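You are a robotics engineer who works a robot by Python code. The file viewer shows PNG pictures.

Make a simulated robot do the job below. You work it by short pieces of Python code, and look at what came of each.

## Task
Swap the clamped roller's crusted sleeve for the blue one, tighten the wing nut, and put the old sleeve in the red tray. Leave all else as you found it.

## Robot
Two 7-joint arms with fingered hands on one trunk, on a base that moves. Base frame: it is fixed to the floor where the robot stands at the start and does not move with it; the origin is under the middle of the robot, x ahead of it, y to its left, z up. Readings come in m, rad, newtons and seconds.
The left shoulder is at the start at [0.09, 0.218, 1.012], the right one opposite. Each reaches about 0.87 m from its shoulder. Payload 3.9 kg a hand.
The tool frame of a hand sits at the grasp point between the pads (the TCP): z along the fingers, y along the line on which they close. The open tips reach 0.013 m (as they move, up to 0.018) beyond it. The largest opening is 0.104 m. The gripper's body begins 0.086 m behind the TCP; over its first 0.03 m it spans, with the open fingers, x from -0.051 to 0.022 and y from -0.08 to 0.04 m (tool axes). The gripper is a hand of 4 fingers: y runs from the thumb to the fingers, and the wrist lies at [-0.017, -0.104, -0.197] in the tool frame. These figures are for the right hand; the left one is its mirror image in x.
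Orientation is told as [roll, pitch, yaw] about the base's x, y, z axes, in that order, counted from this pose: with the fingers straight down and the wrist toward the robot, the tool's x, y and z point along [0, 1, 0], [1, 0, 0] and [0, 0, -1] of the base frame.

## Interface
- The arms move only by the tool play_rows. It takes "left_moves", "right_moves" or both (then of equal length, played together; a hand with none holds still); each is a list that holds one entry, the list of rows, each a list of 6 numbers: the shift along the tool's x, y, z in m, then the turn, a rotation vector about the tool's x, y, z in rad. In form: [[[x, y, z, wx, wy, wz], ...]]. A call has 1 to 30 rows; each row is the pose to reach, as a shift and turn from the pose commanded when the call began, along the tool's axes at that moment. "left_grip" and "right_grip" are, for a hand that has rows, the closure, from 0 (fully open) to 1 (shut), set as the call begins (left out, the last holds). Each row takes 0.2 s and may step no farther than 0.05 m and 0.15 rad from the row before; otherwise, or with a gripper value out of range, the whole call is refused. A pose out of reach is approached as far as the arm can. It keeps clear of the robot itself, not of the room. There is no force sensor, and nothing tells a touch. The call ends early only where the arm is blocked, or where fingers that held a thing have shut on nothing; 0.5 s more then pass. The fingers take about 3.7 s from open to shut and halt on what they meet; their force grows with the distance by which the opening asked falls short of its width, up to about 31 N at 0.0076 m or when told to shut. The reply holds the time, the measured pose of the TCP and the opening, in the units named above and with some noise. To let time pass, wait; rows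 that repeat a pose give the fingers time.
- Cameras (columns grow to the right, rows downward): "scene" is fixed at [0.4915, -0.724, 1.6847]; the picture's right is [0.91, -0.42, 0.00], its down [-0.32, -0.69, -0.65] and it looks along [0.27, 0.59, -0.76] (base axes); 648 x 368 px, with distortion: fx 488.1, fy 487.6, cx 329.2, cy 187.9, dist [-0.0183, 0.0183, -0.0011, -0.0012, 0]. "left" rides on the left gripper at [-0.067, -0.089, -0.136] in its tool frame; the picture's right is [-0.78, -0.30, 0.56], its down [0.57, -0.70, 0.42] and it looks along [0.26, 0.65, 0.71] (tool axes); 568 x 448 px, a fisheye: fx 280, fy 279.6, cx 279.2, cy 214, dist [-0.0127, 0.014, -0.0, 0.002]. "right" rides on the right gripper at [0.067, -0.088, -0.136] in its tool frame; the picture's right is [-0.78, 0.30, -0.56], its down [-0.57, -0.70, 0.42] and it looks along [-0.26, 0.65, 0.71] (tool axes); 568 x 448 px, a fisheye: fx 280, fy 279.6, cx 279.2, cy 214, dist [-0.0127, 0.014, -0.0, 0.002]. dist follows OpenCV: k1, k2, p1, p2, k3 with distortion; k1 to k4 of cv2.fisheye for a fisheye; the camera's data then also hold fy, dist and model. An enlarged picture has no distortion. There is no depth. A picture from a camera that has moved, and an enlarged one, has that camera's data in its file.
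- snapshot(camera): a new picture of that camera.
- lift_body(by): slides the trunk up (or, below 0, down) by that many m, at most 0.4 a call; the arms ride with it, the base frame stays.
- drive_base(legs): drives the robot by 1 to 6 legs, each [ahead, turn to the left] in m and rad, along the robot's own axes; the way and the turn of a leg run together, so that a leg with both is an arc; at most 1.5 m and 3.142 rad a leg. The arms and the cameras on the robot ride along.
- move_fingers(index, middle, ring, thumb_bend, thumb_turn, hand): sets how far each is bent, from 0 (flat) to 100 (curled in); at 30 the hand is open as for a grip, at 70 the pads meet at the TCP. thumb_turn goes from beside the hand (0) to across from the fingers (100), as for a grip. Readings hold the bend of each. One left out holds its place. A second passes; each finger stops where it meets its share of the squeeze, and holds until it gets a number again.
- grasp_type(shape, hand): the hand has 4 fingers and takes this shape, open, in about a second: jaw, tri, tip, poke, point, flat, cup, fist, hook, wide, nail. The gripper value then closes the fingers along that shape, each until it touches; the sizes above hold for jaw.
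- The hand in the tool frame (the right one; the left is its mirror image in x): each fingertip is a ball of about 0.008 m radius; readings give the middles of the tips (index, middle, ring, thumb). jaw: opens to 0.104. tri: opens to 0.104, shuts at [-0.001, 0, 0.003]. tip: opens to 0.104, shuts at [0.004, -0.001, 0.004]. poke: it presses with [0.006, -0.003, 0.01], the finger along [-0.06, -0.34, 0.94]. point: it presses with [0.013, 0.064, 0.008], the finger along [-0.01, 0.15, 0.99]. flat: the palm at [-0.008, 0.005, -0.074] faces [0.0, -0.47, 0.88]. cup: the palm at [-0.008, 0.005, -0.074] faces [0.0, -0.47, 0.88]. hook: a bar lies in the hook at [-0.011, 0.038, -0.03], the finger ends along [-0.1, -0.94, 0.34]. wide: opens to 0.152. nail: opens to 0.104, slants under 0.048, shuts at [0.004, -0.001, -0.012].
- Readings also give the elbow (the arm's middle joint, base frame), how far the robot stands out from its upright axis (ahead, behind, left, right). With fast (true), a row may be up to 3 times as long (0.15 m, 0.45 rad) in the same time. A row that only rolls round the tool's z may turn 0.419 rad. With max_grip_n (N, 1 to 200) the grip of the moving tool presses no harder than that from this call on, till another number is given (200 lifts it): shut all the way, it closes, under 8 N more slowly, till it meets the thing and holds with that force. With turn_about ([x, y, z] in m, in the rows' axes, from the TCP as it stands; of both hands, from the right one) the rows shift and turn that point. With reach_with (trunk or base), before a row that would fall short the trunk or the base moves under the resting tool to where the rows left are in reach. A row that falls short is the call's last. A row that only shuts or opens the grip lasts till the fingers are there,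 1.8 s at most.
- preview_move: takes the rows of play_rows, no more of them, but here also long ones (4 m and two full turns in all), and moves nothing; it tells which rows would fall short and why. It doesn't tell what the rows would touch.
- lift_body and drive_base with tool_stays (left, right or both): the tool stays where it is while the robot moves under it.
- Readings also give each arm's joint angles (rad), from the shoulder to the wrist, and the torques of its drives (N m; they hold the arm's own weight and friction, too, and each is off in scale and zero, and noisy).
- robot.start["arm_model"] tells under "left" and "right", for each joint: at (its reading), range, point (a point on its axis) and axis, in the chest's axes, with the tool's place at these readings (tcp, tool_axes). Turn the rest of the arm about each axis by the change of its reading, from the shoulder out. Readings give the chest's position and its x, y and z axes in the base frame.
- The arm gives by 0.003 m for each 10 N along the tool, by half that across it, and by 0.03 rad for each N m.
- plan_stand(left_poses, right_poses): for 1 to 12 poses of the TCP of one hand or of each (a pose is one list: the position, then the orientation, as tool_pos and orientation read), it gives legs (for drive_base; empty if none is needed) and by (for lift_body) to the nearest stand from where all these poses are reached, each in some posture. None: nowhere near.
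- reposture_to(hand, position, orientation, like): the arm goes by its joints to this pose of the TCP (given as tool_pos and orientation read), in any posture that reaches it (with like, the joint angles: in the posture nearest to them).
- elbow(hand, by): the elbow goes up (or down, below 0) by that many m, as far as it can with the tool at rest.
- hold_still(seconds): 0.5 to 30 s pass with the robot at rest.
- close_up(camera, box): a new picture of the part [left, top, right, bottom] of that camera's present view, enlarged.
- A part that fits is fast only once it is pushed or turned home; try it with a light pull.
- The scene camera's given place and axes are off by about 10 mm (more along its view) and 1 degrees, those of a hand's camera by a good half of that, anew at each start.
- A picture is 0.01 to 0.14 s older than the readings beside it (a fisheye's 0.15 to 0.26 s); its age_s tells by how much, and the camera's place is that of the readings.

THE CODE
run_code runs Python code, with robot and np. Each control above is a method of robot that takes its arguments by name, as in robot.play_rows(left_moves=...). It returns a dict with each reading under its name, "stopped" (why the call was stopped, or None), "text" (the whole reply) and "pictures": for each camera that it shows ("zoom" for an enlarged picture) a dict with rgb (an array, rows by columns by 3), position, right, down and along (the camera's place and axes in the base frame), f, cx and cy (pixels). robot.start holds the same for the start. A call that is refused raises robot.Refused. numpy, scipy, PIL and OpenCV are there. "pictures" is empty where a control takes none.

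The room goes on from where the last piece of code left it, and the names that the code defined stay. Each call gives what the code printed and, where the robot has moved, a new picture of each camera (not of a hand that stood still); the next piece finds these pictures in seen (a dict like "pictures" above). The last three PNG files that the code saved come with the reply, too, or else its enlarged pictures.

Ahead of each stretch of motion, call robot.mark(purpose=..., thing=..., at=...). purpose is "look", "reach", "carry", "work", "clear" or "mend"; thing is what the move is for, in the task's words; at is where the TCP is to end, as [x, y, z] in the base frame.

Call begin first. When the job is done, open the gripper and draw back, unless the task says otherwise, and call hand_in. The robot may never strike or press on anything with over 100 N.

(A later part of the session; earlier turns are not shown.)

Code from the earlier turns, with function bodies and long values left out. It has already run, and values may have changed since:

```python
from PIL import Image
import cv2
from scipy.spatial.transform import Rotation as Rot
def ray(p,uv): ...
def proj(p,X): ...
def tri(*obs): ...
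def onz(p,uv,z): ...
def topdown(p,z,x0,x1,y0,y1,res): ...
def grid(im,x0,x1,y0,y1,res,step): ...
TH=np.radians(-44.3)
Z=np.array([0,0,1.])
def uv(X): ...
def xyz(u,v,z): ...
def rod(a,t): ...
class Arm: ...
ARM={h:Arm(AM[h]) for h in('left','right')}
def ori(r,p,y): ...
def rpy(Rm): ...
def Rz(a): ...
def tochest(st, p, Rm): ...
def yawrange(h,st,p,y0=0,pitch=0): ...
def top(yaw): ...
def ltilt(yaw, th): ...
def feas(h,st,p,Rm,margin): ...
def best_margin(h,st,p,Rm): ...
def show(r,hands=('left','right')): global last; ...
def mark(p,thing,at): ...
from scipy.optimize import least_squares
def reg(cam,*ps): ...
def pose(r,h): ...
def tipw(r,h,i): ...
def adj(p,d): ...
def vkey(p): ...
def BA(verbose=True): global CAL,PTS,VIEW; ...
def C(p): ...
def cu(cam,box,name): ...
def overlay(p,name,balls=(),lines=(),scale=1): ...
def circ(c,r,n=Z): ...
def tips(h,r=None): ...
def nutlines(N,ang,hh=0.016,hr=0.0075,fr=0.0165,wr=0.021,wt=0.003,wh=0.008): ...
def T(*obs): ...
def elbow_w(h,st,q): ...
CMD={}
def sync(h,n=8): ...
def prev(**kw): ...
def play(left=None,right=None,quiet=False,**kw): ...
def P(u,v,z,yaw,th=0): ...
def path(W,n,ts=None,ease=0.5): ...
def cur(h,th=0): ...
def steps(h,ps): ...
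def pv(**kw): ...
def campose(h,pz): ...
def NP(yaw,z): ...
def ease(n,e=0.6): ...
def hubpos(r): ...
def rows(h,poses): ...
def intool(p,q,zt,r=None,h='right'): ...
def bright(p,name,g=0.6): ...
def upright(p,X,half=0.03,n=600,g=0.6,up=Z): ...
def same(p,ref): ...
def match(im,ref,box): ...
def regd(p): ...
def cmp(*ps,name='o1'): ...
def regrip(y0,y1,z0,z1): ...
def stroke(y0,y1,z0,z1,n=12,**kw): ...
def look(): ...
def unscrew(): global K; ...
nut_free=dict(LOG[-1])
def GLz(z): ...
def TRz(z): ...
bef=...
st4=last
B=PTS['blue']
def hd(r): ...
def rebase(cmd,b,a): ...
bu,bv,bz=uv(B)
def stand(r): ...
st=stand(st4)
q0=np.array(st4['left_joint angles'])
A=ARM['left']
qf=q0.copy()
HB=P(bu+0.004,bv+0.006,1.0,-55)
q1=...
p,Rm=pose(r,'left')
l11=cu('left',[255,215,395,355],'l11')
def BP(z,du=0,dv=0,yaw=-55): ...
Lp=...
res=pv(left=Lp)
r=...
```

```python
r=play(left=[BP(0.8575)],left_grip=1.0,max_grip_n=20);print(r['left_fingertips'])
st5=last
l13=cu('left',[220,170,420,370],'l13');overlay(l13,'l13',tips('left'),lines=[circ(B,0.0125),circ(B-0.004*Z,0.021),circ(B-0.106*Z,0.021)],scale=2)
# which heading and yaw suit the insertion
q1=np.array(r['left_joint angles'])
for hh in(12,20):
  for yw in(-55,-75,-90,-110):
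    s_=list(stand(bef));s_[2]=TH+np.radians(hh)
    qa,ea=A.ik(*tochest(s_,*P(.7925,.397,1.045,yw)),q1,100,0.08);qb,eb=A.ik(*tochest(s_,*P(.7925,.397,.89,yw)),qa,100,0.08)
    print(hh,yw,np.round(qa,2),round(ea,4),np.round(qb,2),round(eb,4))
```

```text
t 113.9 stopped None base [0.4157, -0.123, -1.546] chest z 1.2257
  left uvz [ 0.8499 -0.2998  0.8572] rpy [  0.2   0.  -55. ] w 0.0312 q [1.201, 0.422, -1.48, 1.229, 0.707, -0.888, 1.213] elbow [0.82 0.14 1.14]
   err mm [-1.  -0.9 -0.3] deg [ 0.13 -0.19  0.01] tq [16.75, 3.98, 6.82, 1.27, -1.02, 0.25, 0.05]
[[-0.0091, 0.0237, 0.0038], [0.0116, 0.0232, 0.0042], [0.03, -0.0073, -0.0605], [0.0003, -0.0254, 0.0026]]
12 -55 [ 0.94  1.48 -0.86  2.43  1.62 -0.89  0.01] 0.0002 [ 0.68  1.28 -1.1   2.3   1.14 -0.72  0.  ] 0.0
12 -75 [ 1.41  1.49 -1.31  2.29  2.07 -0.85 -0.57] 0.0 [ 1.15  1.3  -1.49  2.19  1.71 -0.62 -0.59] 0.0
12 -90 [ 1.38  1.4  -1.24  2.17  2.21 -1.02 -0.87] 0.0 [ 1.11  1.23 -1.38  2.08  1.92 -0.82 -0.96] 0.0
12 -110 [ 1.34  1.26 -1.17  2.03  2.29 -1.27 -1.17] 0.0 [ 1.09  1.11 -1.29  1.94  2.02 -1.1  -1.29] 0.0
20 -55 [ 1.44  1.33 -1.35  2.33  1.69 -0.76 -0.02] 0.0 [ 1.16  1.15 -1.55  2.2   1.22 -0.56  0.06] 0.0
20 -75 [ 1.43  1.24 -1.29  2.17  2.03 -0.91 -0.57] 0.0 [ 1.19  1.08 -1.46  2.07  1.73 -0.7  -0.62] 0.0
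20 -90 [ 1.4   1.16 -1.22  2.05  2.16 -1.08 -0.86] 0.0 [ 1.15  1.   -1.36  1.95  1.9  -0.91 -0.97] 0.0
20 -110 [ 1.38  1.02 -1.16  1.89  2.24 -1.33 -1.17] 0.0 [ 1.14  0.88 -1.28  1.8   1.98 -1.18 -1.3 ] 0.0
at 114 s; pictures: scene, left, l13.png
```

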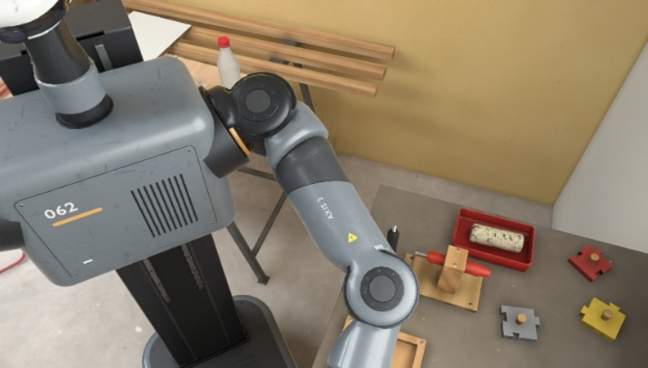

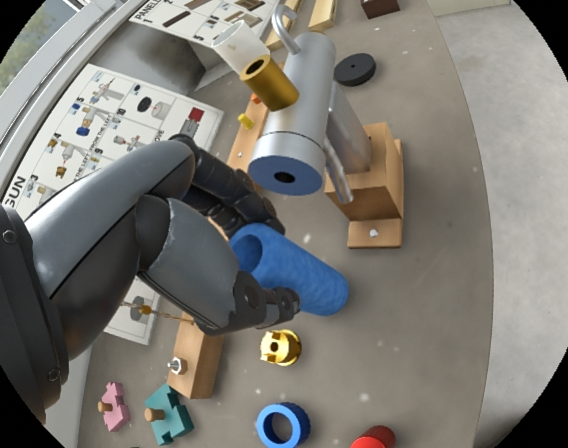

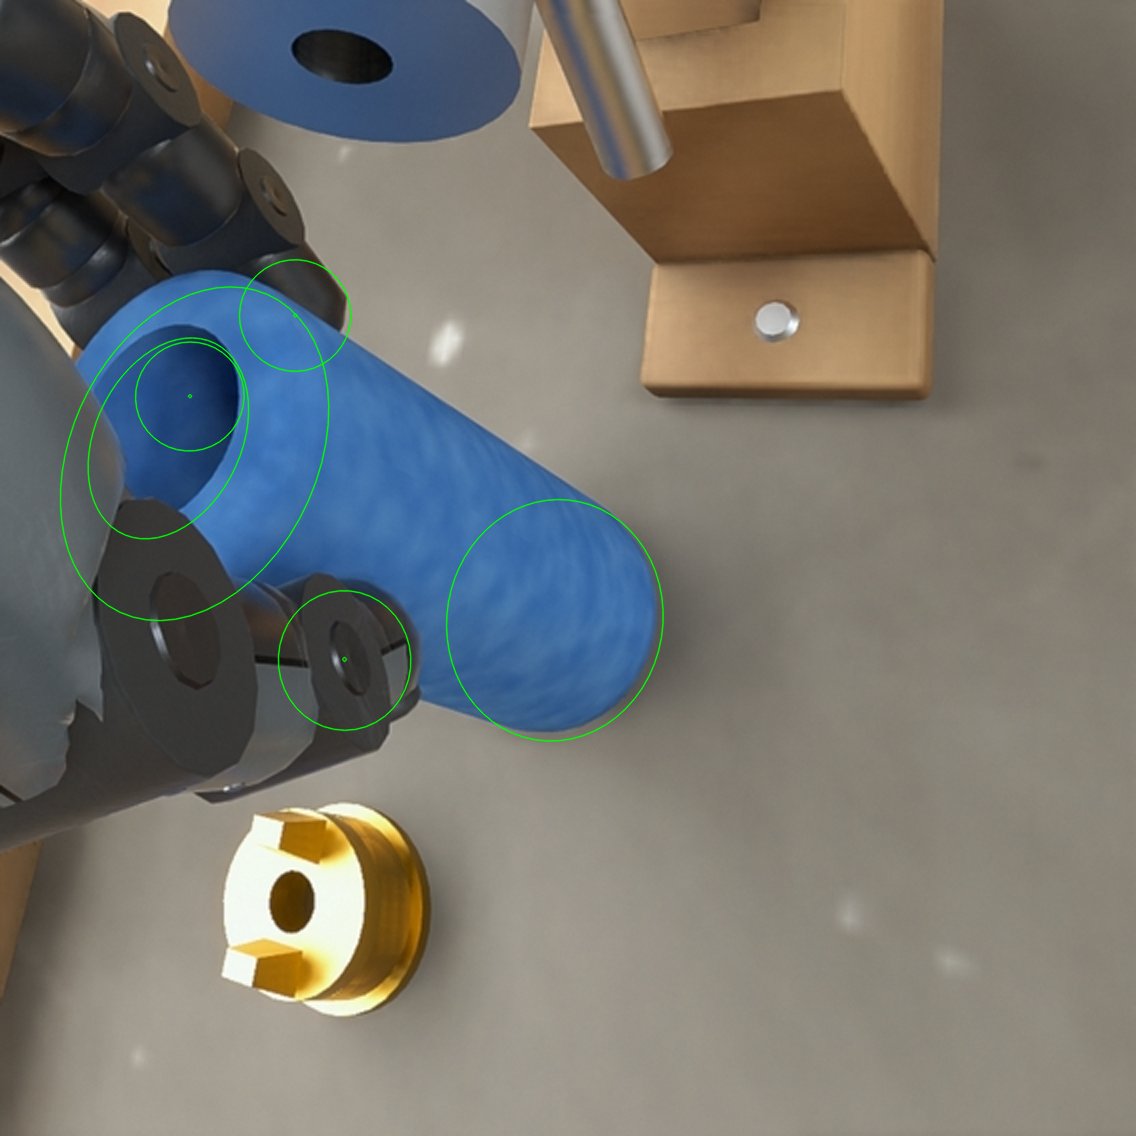

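```python
mark('carry','blue sleeve',xyz(.7925,.397,.892))
up=[BP(z,d*0.7,d) for z,d in((0.861,0.0),(0.870,0.002),(0.885,0.006),(0.906,0.012),(0.932,0.021))]
Lp=up+path([[bu+.0147,bv+.021,.932,-55,0],[bu+.005,bv+.075,1.02,-70,0],[.72,-.093,1.06,-127,0]],13,ts=[0,0.28,1],ease=0.15)
res=pv(left=Lp);print(steps('left',Lp),res)
if isinstance(res,str) and steps('left',Lp)[1]<0.15:
    r=play(left=Lp);print(r['left_fingertips'])
    l14=cu('left',[220,170,420,370],'l14')
    if not r['stopped'] and r['left_gripper_width']>0.025:
        bef=r;CMDb=dict(CMD)
        r=robot.drive_base(legs=[[0,1.06]]);show(r);rebase(CMDb,bef,r);st6=r
        l15=cu('left',[220,170,420,370],'l15');s8=cu('scene',[355,180,445,270],'s8')
```

```text
(np.float64(0.02914544209302075), 0.11712284127712846) every row is in reach
left fingertips at the last pose, as now bent (base frame)
t 118.0 stopped None base [0.4157, -0.123, -1.546] chest z 1.2252
  left uvz [ 0.7192 -0.0941  1.0602] rpy [   0.3    0.1 -126.9] w 0.0305 q [1.276, 1.222, -1.107, 2.272, 1.744, -0.925, -0.155] elbow [0.89 0.32 1.26]
   err mm [-0.8 -1.1  0.2] deg [-0.13 -0.26  0.1 ] tq [11.44, 4.38, 7.56, -0.38, -0.66, 0.66, 0.01]
[[-0.0091, 0.0237, 0.0038], [0.0116, 0.0232, 0.0042], [0.0299, -0.005, -0.0642], [0.0003, -0.0254, 0.0026]]
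t 121.1 stopped None base [0.4149, -0.1216, -0.483] chest z 1.2252
  left uvz [0.8062 0.3531 1.0592] rpy [  0.2   0.1 -65.9] w 0.0309 q [1.276, 1.22, -1.107, 2.271, 1.744, -0.927, -0.152] elbow [0.53 0.7  1.26]
  right uvz [0.8174 0.0167 1.0694] rpy [  0.   -0.2 114.9] w 0.0057 q [1.157, 2.07, -1.122, 2.246, 2.574, -1.25, -1.405] elbow [ 0.58 -0.25  1.35]
left err [ 1.7 -1.6 -0.8] [-0.01 -0.18  0.34]
right err [-0.4  1.3 -0.6] [ 0.22 -0.08 -0.01]
at 121 s; pictures: scene, right, left, l14.png, l15.png, s8.png
```

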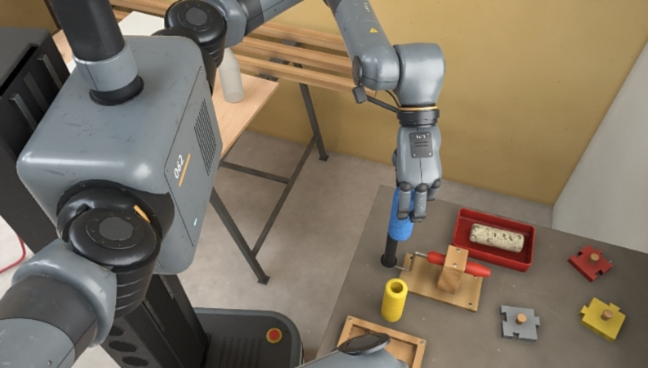

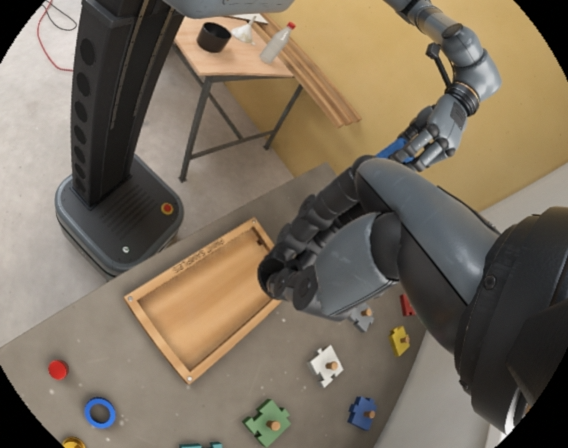

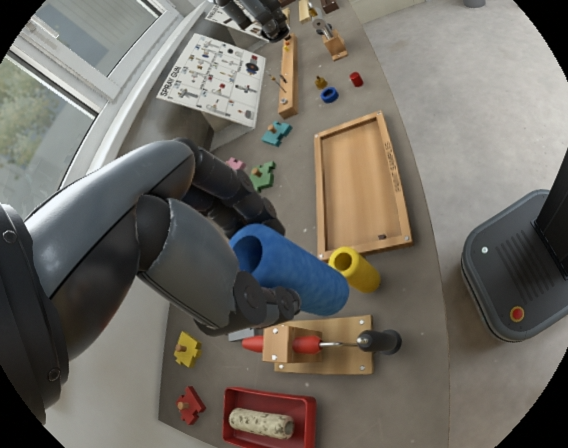

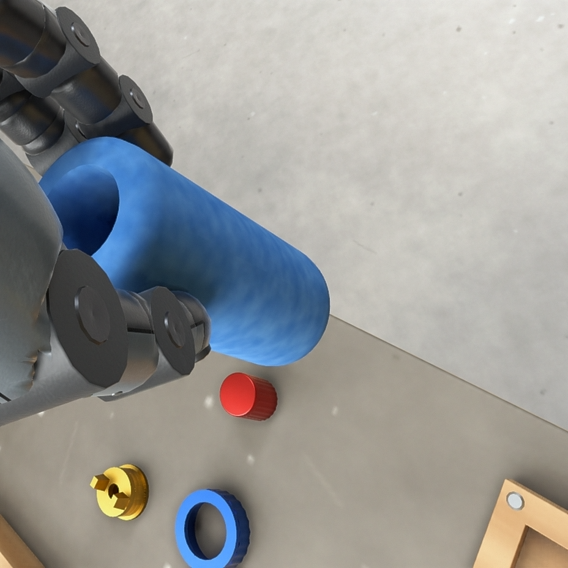

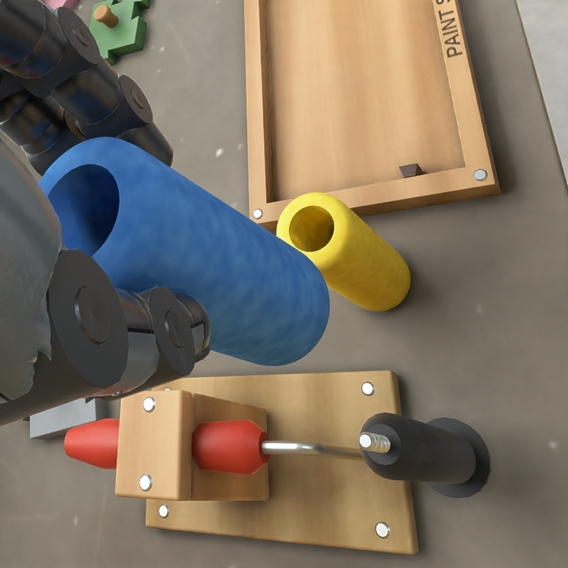

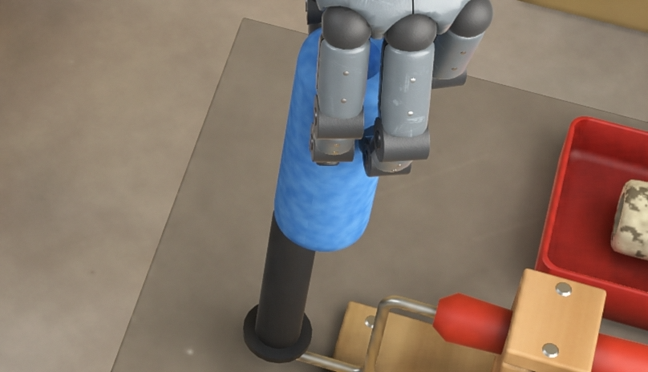

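```python
for n,q in(('tip',(366,441)),('csl',(146,482)),('csr',(150,404)),('bfl',(383,529)),('bfr',(368,388)),('ts1',(480,175)),('yel',(312,229))):
    print(n,1000*uv(onz(C(l15),q,PTS[n][2])-PTS[n]))
def bluemask(p):
    a=cv2.GaussianBlur(p['rgb'],(0,0),0.7).astype(float);m=((a[...,2]-a[...,0])>0.35*a[...,2])&(a[...,2]>40)
    n,lab,stt,_=cv2.connectedComponentsWithStats(m.astype(np.uint8));return (lab==1+np.argmax(stt[1:,4])).astype(np.uint8)
def contour(p,f):
    c=max(cv2.findContours(bluemask(p),cv2.RETR_EXTERNAL,cv2.CHAIN_APPROX_NONE)[0],key=len)[:,0]
    return [q for q in c[::5] if f(*q)]
rays=[ray(C(l15),q) for q in contour(l15,lambda x,y:x>220 or (y<230 and x>50))]+[ray(C(s8),q) for q in contour(s8,lambda x,y:y>182 or x<306)]
def sdf(Pn,bot,ax,R_=0.021,L_=0.11,e=0.005):
    w=Pn-bot;h=w@ax;rr=np.linalg.norm(w-h[:,None]*ax,axis=1)
    d=np.stack([rr-(R_-e),np.abs(h-L_/2)-(L_/2-e)],1)
    return np.minimum(d.max(1),0)+np.linalg.norm(np.maximum(d,0),axis=1)-e
pL,RL=pose(st6,'left')
def res(x):
    ax=np.array([x[3],x[4],1]);ax/=np.linalg.norm(ax);out=[]
    for o,d in rays:
        t0=(x[:3]+0.055*ax-o)@d;t=t0+np.linspace(-.08,.08,400);out.append(sdf(o+t[:,None]*d,x[:3],ax,x[5]).min())
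    return np.array(out)*1000
sol=least_squares(res,np.r_[pL-0.089*Z,0,0,0.021],x_scale=0.01,loss='soft_l1',f_scale=0.3,diff_step=None)
x=sol.x;ax=np.array([x[3],x[4],1]);ax/=np.linalg.norm(ax)
print(uv(x[:3]),np.degrees(uv(ax)[:2]),x[5],np.abs(sol.fun).mean())
SB=RL.T@(x[:3]-pL);SA=RL.T@ax;print('bottom in tool',SB,'axis',SA,'top',SB+0.11*SA)
```

```text
tip [-1.4042 -2.2569  0.    ]
csl [-0.4993 -2.829   0.    ]
csr [-0.7306 -2.7255  0.    ]
bfl [-0.1703 -3.2295  0.    ]
bfr [ 0.0946 -3.1553  0.    ]
ts1 [-0.3348 -2.4967  0.    ]
yel [-0.9063 -1.6583  0.    ]
[0.807  0.3538 0.9706] [ 0.5989 -1.1034] 0.02061007772449843 0.5700924410591932
bottom in tool [ 0.0007 -0.0002  0.0886] axis [ 0.0047  0.0208 -0.9998] top [ 0.0013  0.0021 -0.0214]
at 121 s; pictures: none, as the robot has not moved
```

```python
AX=np.array([0.7922,0.3963]);SO=np.array([0.001,0.0005,0]);YL=-66
def SP(z,du=0,dv=0): 
    Rm=top(YL);return xyz(AX[0]+du,AX[1]+dv,z)-Rm@SO,Rm
c0=uv(CMD['left'][0]);d0=c0[:2]-uv(SP(1.06)[0])[:2]
Lp=[SP(z,*(d0*f)) for z,f in((1.059,.88),(1.056,.62),(1.051,.34),(1.044,.13),(1.035,.02),(1.025,0),(1.016,0),(1.011,0),(1.009,0))]
print(pv(left=Lp+[SP(.95),SP(.888)]))
r=play(left=Lp)
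l16=cu('left',[290,240,410,360],'l16');s9=cu('scene',[360,190,440,270],'s9')
pL,RL=pose(r,'left');print('bottom',uv(pL+RL@SB))
ax0=xyz(0.7927,0.397,0)
ls=[circ(ax0+0.925*Z,0.0208),circ(ax0+0.89*Z,0.0117),circ(ax0+0.804*Z,0.0117),circ(ax0+0.804*Z,0.018)]
overlay(l16,'l16',lines=ls,scale=2);overlay(s9,'s9',lines=ls+[circ(ax0+1.025*Z,0.0208)],scale=2)
```

```text
every row is in reach
left fingertips at the last pose, as now bent (base frame)
t 123.4 stopped None base [0.4149, -0.1216, -0.485] chest z 1.2252
  left uvz [0.7908 0.3946 1.0105] rpy [  0.2  -0.1 -66.1] w 0.0309 q [1.134, 1.319, -1.127, 2.304, 1.716, -0.857, -0.288] elbow [0.49 0.72 1.25]
   err mm [-0.3 -1.8  1.5] deg [ 0.04 -0.23 -0.05] tq [11.66, 4.62, 7.86, 0.0, -0.65, 0.67, -0.01]
bottom [0.7917 0.3951 0.9219]
at 123 s; pictures: scene, left, l16.png, s9.png
```

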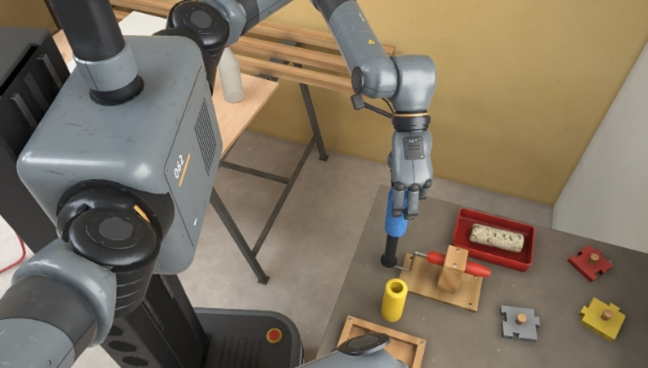

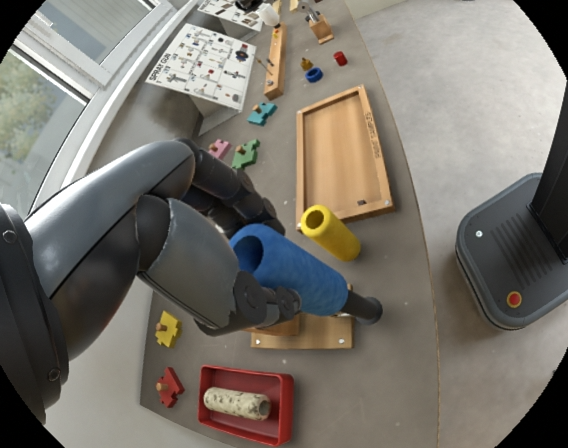

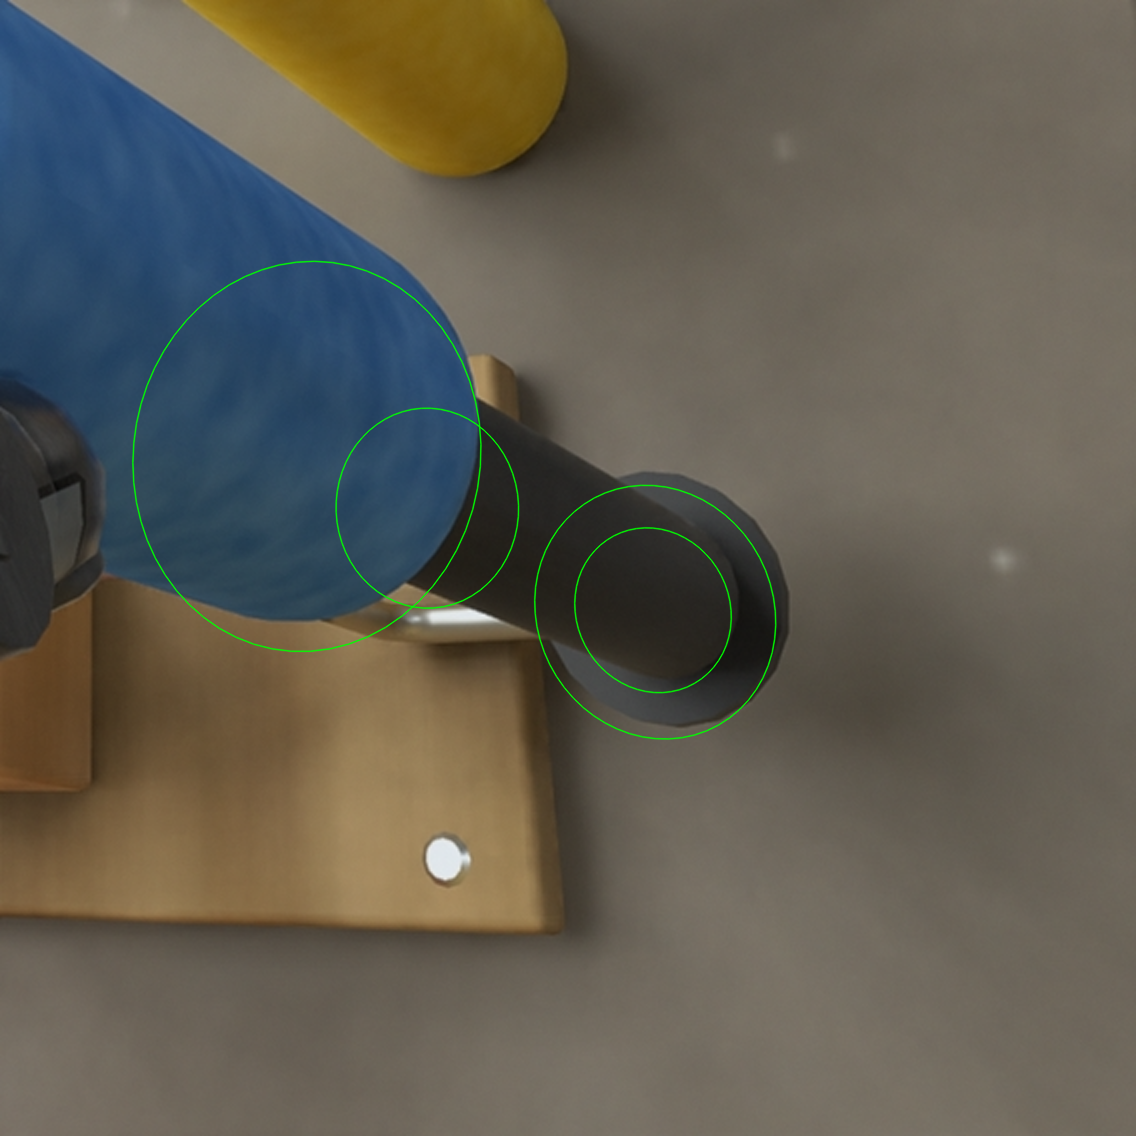

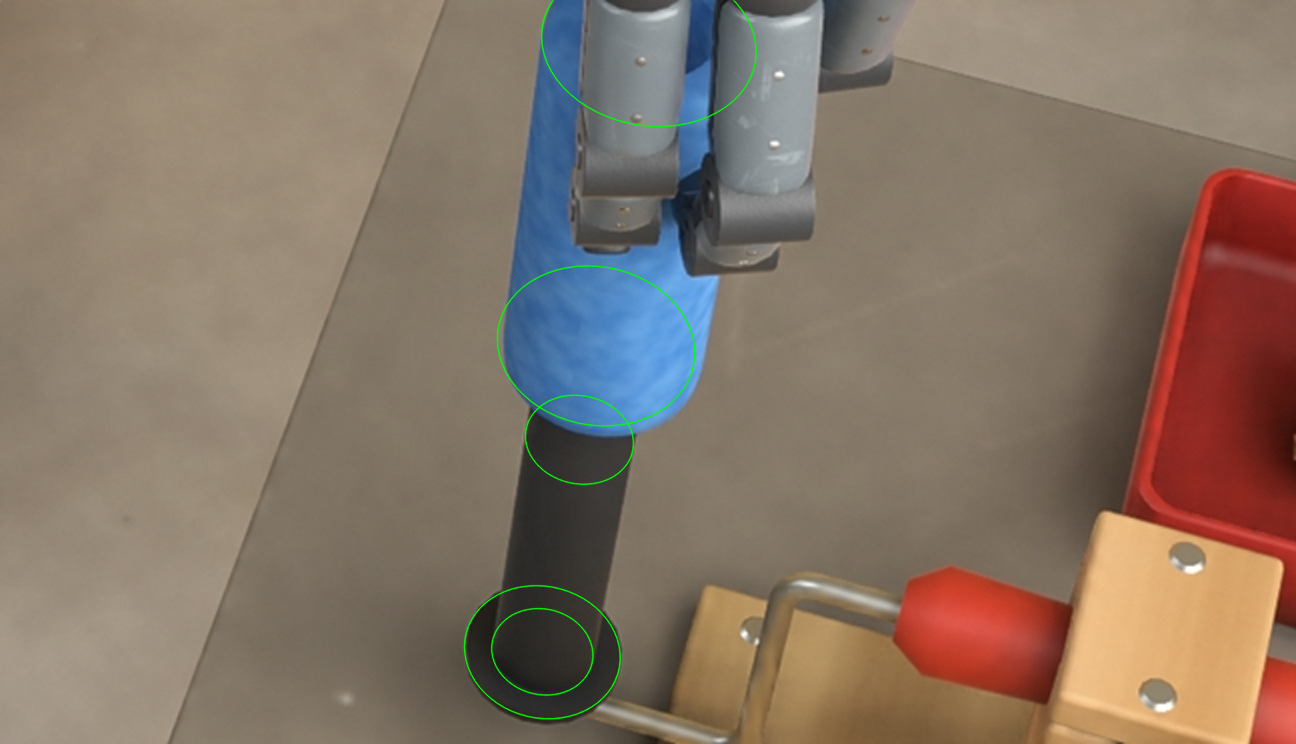

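```python
AX=AX+[-0.0008,0.0012]
r=play(left=[SP(z) for z in(1.007,1.003,0.998,0.993,0.987,0.980,0.972,0.964)]);print(r['left_fingertips'])
if not r['stopped'] and r['left_tool_pos'][2]-0.964<0.003:
    r=play(left=[SP(z) for z in(0.956,0.944,0.931,0.918,0.907,0.899,0.894,0.891,0.8895)]);print(r['left_fingertips'])
l17=cu('left',[220,170,420,370],'l17');s10=cu('scene',[360,200,440,280],'s10')
```

```text
t 125.4 stopped None base [0.4149, -0.1216, -0.485] chest z 1.225
  left uvz [0.7913 0.3979 0.9658] rpy [  0.1  -0.2 -66.1] w 0.0309 q [1.086, 1.288, -1.216, 2.278, 1.618, -0.784, -0.307] elbow [0.49 0.71 1.23]
   err mm [1.  0.3 1.8] deg [-0.11 -0.17 -0.05] tq [11.07, 5.27, 8.0, 0.8, -0.78, 0.67, -0.06]
[[-0.0091, 0.0237, 0.0038], [0.0116, 0.0232, 0.0042], [0.03, -0.0044, -0.0634], [0.0003, -0.0266, 0.0028]]
t 127.6 stopped None base [0.4149, -0.1216, -0.485] chest z 1.2259
  left uvz [0.7918 0.396  0.8919] rpy [  0.3  -0.1 -65.8] w 0.0309 q [0.974, 1.194, -1.309, 2.192, 1.438, -0.693, -0.316] elbow [0.5  0.71 1.19]
   err mm [ 1.6 -1.5  2.4] deg [ 0.01 -0.31  0.18] tq [8.65, 6.35, 5.42, 0.78, -1.01, 0.14, -0.14]
[[-0.0091, 0.0237, 0.0038], [0.0116, 0.0232, 0.0042], [0.03, -0.0044, -0.0634], [0.0, -0.0264, 0.0031]]
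at 128 s; pictures: scene, left, l17.png, s10.png
```

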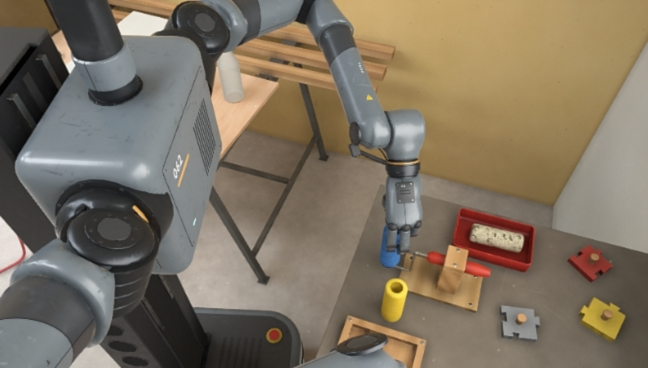

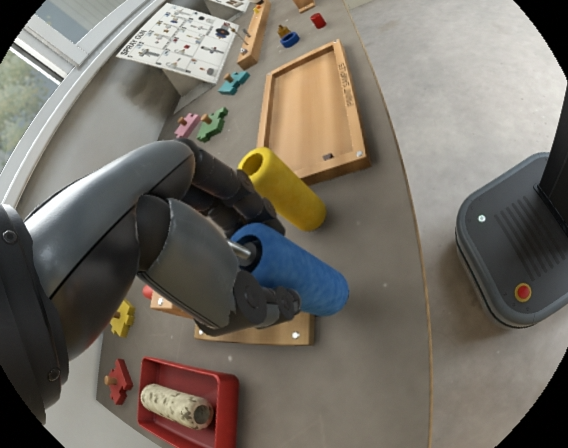

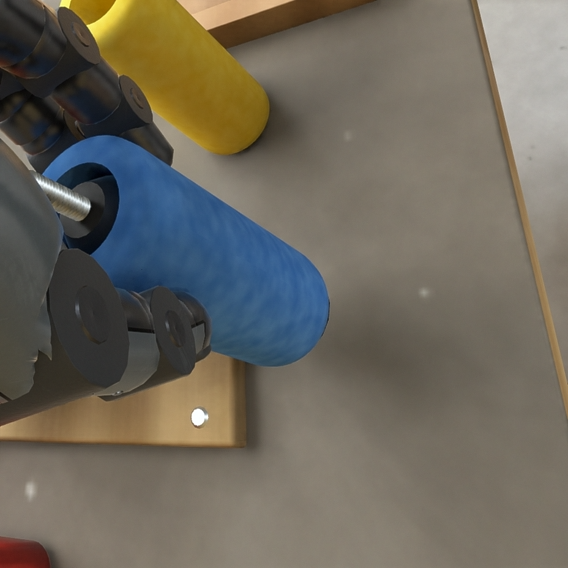

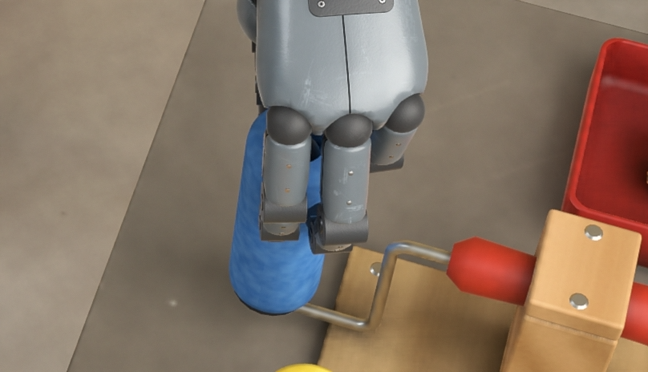

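```python
LP2=[.80,.585,.905,-66,0]
mark('clear','blue sleeve',xyz(*LP2[:3]))
Lp=[SP(0.8895)]+[SP(z) for z in(0.895,0.91,0.932,0.952)]+path([list(uv(SP(0.952)[0]))+[-66,0],[.792,.425,.972,-66,0],[.797,.52,.955,-66,0],LP2],10,ts=[0,0.2,0.62,1],ease=0.2)
a=list(uv(NP(190,0.958)[0]))
Rp=path([cur('right'),[.805,.2,1.06,150,0],[a[0],a[1]-.012,1.0,186,0],a+[190,0]],18,ts=[0,0.33,0.78,1],ease=0.35)
print(pv(left=Lp),steps('left',Lp),steps('right',Rp))
r=play(left=Lp,left_grip=0.42,max_grip_n=200);print(r['left_fingertips'])
res=pv(right=Rp+[NP(190,0.937)]+[NP(y,0.935) for y in range(170,-31,-20)]);print(res)
res=pv(right=Rp)
if isinstance(res,str) and not r['stopped']:
    mark('carry','wing nut',NP(190,0.937)[0])
    r=play(right=Rp);print(r['right_fingertips'])
    print(proj(campose('left',pose(r,'left')),PTS['tip']))
    q=proj(campose('left',pose(r,'left')),PTS['tip'])
    LB=[q[0]-40,q[1]-40,q[0]+40,q[1]+40]
    l18=cu('left',LB,'l18');r11=cu('right',[240,220,340,320],'vr');bright(r11,'vr')
    Image.fromarray(upright(l18,PTS['tip'],0.035,700)).save('l18.png')
```

```text
every row is in reach
left fingertips at the last pose, as now bent (base frame) (np.float64(0.03004200979038471), 0.0) (np.float64(0.03932106222604862), 0.12750515139876628)
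t 132.1 stopped None base [0.4149, -0.1216, -0.485] chest z 1.2234
  left uvz [0.8021 0.5834 0.9034] rpy [  0.2  -0.1 -65.8] w 0.0596 q [0.897, 1.415, -1.121, 1.869, 2.061, -0.895, -1.049] elbow [0.45 0.73 1.22]
   err mm [ 2.1 -1.6 -1.6] deg [-0.01 -0.26  0.18] tq [11.6, 7.75, 8.16, 1.04, -0.18, 0.38, 0.09]
[[-0.0104, 0.0376, 0.0041], [0.0121, 0.0379, 0.0041], [0.0303, -0.0072, -0.0542], [0.0003, -0.0388, 0.0035]]
every row is in reach
right fingertips at the last pose, as now bent (base frame
t 136.1 stopped None base [0.4149, -0.1216, -0.485] chest z 1.2239
  right uvz [0.7926 0.3948 0.9575] rpy [  0.    0.1 190. ] w 0.0057 q [1.415, 0.403, -1.272, 1.412, 2.093, -1.649, -1.742] elbow [0.81 0.09 1.21]
   err mm [-1.4  0.6 -0.5] deg [ 0.01 -0.06  0.  ] tq [15.55, 4.15, 13.03, 0.06, -0.1, -0.12, 0.03]
[[0.0063, 0.0081, 0.0036], [-0.0119, 0.0111, 0.0033], [-0.0308, -0.0043, -0.0652], [-0.0003, -0.0118, 0.0023]]
[273.6034  57.4324]
at 136 s; pictures: scene, right, left, vr.png, l18.png
```

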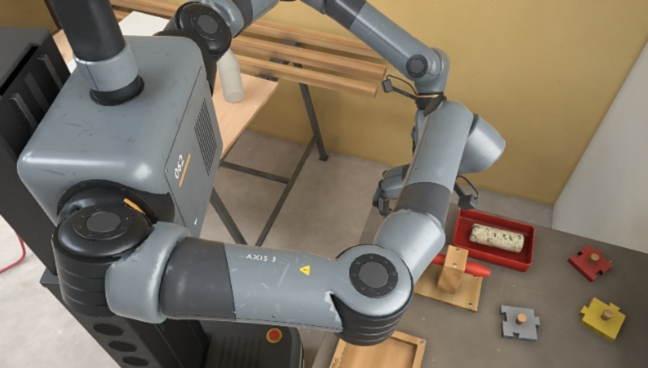

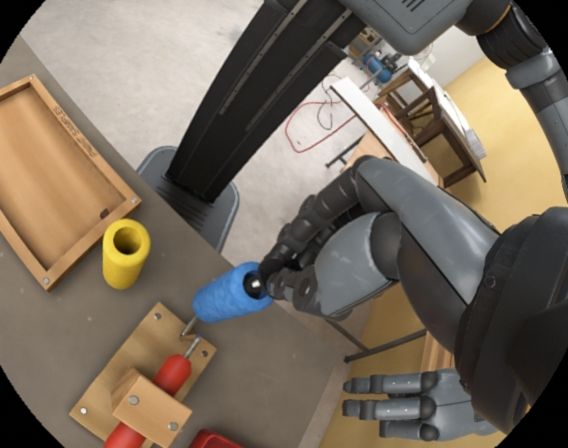

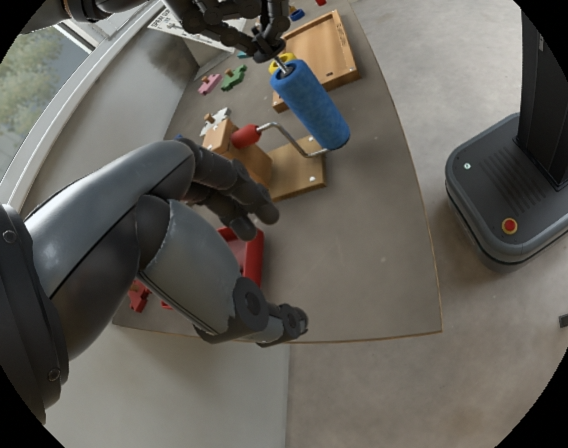

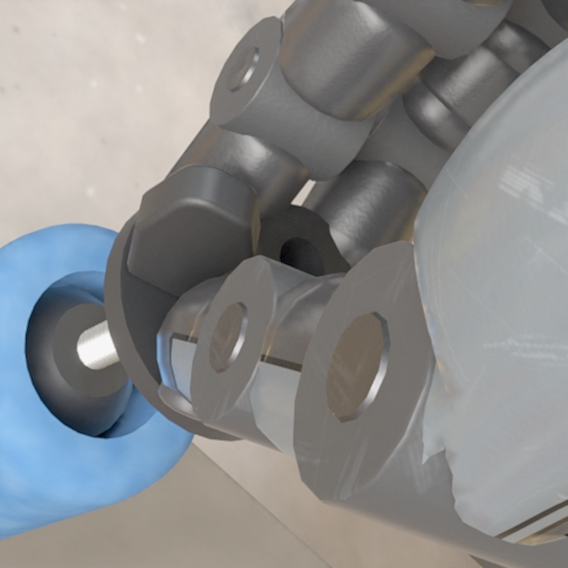

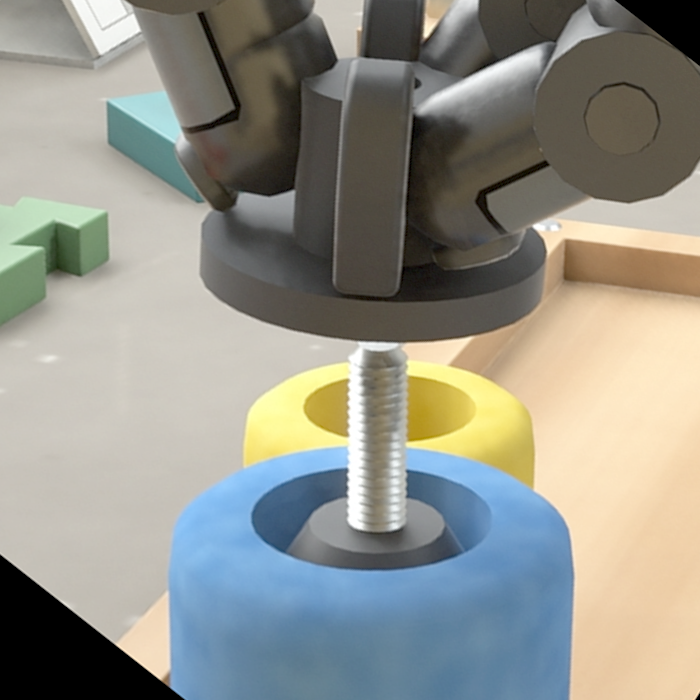

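```python
st7=last
def upray(p,X,half,n,px):
    q=C(p);w=X-q['position'];w/=np.linalg.norm(w);a=np.cross(w,Z);a/=np.linalg.norm(a);b=np.cross(w,a)
    s=lambda k:-half+2*half*k/(n-1);d=X+s(px[0])*a+s(px[1])*b-q['position'];return q['position'],d/np.linalg.norm(d)
def trir(*rs):
    A_=np.zeros((3,3));b=np.zeros(3)
    for o,d in rs:M=np.eye(3)-np.outer(d,d);A_+=M;b+=M@o
    X=np.linalg.solve(A_,b);return uv(X),[round(1000*np.linalg.norm(np.cross(X-o,d)),2) for o,d in rs]
print('core top',trir(upray(l18,PTS['tip'],.035,700,(376,524)),ray(C(r11),(90,350))))
print('hub top',trir(upray(l18,PTS['tip'],.035,700,(385,85)),ray(C(r11),(303,262))))
Image.fromarray(upright(r11,PTS['tip'],0.035,700,0.5)).save('o1.png')
print('free',uv(np.array(nut_free['right_tool_pos'])),'now',uv(np.array(last['right_tool_pos'])))
```

```text
core top (array([0.792 , 0.3954, 0.9119]), [np.float64(1.5), np.float64(1.5)])
hub top (array([0.7898, 0.3987, 0.9602]), [np.float64(1.31), np.float64(1.31)])
free [0.7939 0.3938 0.9415] now [0.7926 0.3948 0.9575]
at 136 s; pictures: o1.png
```

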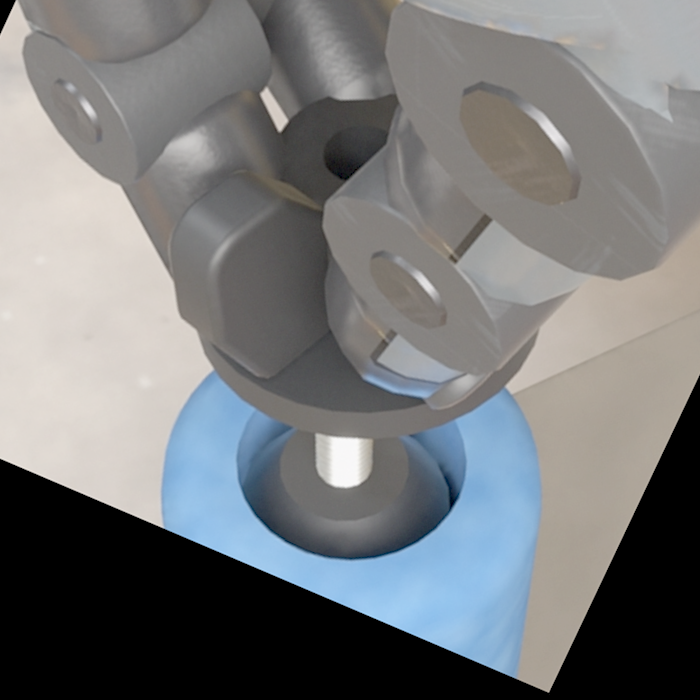

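```python
r=robot.hold_still(seconds=0.5);show(r)
def pair():
    a=cu('left',LB,'o1');b=cu('right',[225,220,335,330],'o1')
    im=np.hstack([upright(a,PTS['tip']+0.003*Z,0.03,750,0.55),upright(b,PTS['tip']+0.003*Z,0.03,750,0.5)])
    Image.fromarray(im).save('o1.png');return a,b
l19,r12=pair()
```

```text
t 136.6 stopped None base [0.4149, -0.1216, -0.485] chest z 1.2239
  left uvz [0.8026 0.5833 0.9037] rpy [  0.2  -0.1 -65.8] w 0.0596 q [0.899, 1.414, -1.121, 1.868, 2.059, -0.895, -1.047] elbow [0.45 0.73 1.22]
  right uvz [0.7925 0.3947 0.9576] rpy [  0.    0.1 190. ] w 0.0057 q [1.415, 0.403, -1.272, 1.412, 2.093, -1.649, -1.742] elbow [0.81 0.09 1.21]
at 137 s; pictures: scene, o1.png
```

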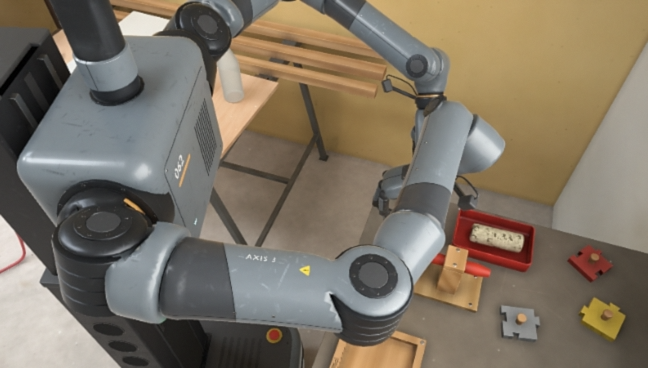

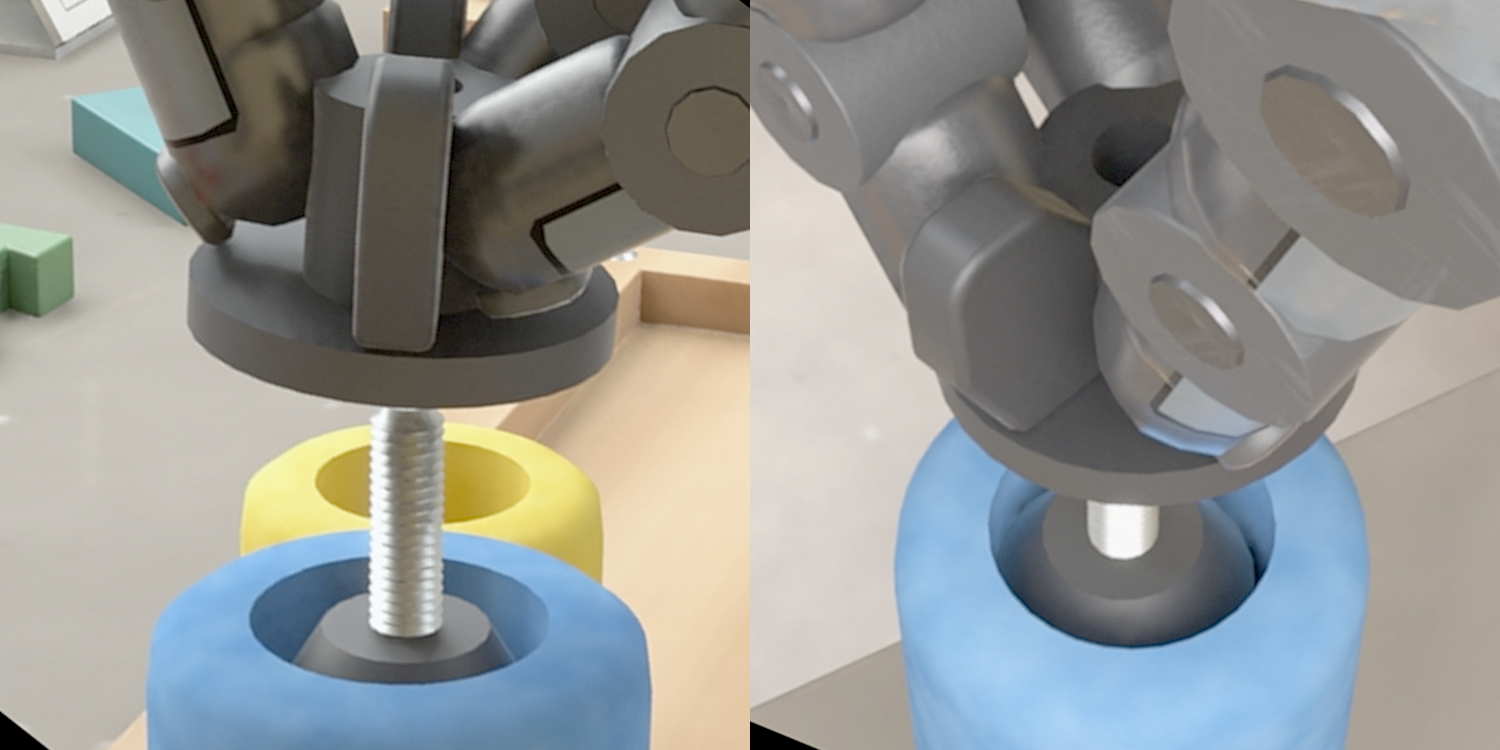

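```python
tl=xyz(-2.43,-2.0,0)*np.pi/180*0.85
RT=Rot.from_rotvec(np.cross(tl,Z)).as_matrix();print(uv(RT@(Z+tl)))
NB=np.array([-0.0035,0.0003,0.0195]);nu,nv=0.7921,0.3955;BIAS=xyz(-0.0008,0.0005,0)
def HP(yaw,zb,du=0,dv=0):
    Rm=Rz(np.radians(yaw-190))@RT@top(190);return xyz(nu+du,nv+dv,zb)-Rm@NB-BIAS,Rm
def lerp(a,b,s): return a[0]+(b[0]-a[0])*s,a[1]@Rot.from_rotvec(s*Rot.from_matrix(a[1].T@b[1]).as_rotvec()).as_matrix()
tgt=HP(190,0.9345)
r=play(right=[lerp(CMD['right'],tgt,s) for s in(0.4,0.8,0.97,1.0)])
p,Rm=pose(r,'right');print('nut bottom',uv(p+Rm@NB))
l20,r13=pair()
```

```text
[0.     0.     1.0011]
t 137.6 stopped None base [0.4149, -0.1216, -0.485] chest z 1.2239
  right uvz [0.7939 0.3923 0.9557] rpy [  1.2  -2.  189.8] w 0.0056 q [1.41, 0.377, -1.272, 1.353, 2.11, -1.689, -1.756] elbow [0.81 0.1  1.2 ]
   err mm [-0.6  0.1  1.7] deg [ 0.17 -0.3  -0.2 ] tq [15.6, 4.28, 12.75, -0.01, 0.01, -0.27, -0.04]
nut bottom [0.7924 0.3952 0.9362]
at 138 s; pictures: scene, right, o1.png
```

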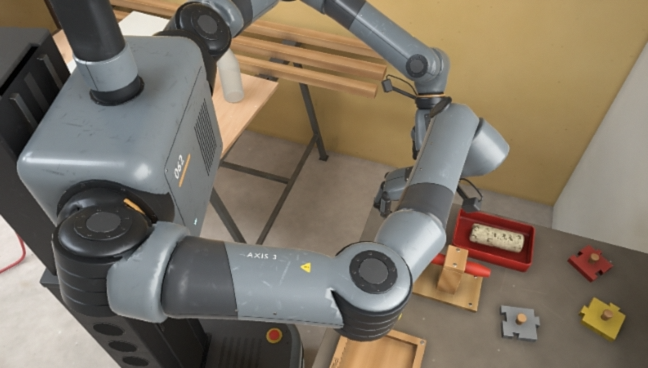

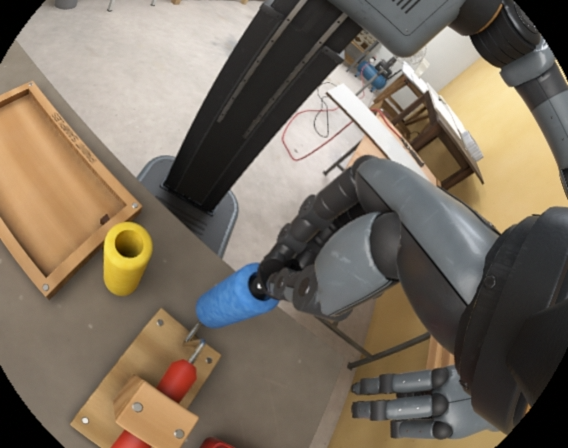

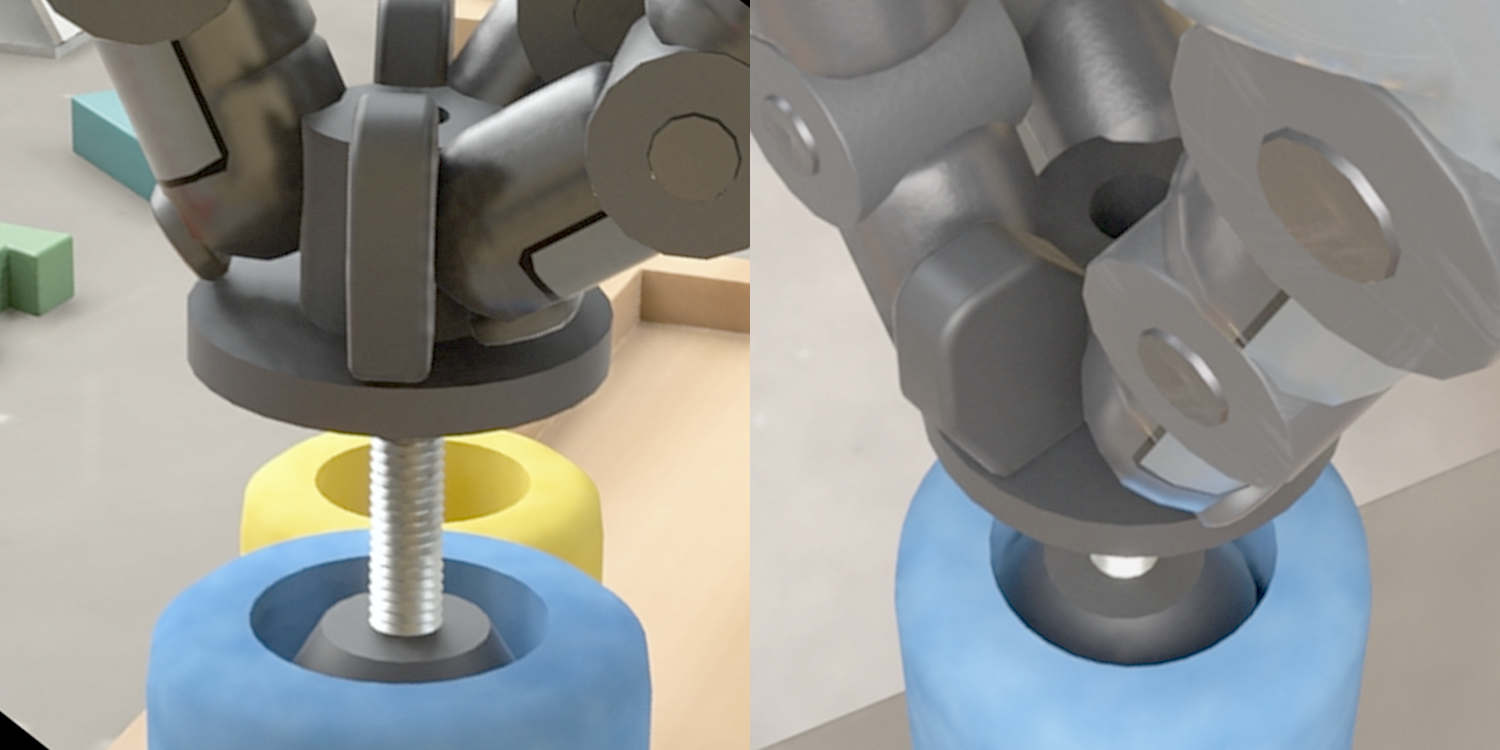

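```python
nu,nv=0.7917,0.3950
r=play(right=[HP(190,z) for z in(0.9335,0.932,0.930,0.928,0.9255,0.923,0.9205,0.9185,0.917,0.916)]);print(r['right_fingertips'])
p,Rm=pose(r,'right');print('nut bottom',uv(p+Rm@NB))
l21,r14=pair()
```

```text
t 140.0 stopped None base [0.4149, -0.1216, -0.485] chest z 1.2238
  right uvz [0.7931 0.3923 0.9364] rpy [  1.1  -2.1 189.9] w 0.0057 q [1.382, 0.363, -1.286, 1.34, 2.084, -1.672, -1.775] elbow [0.81 0.1  1.2 ]
   err mm [-1.   0.6  0.9] deg [ 0.27 -0.22 -0.09] tq [15.64, 4.61, 11.94, -0.63, -0.3, -0.95, 0.14]
[[0.007, 0.0082, 0.0027], [-0.0119, 0.0111, 0.0033], [-0.0308, -0.0043, -0.0652], [-0.0008, -0.0122, 0.0024]]
nut bottom [0.7915 0.3952 0.9169]
at 140 s; pictures: scene, right, o1.png
```

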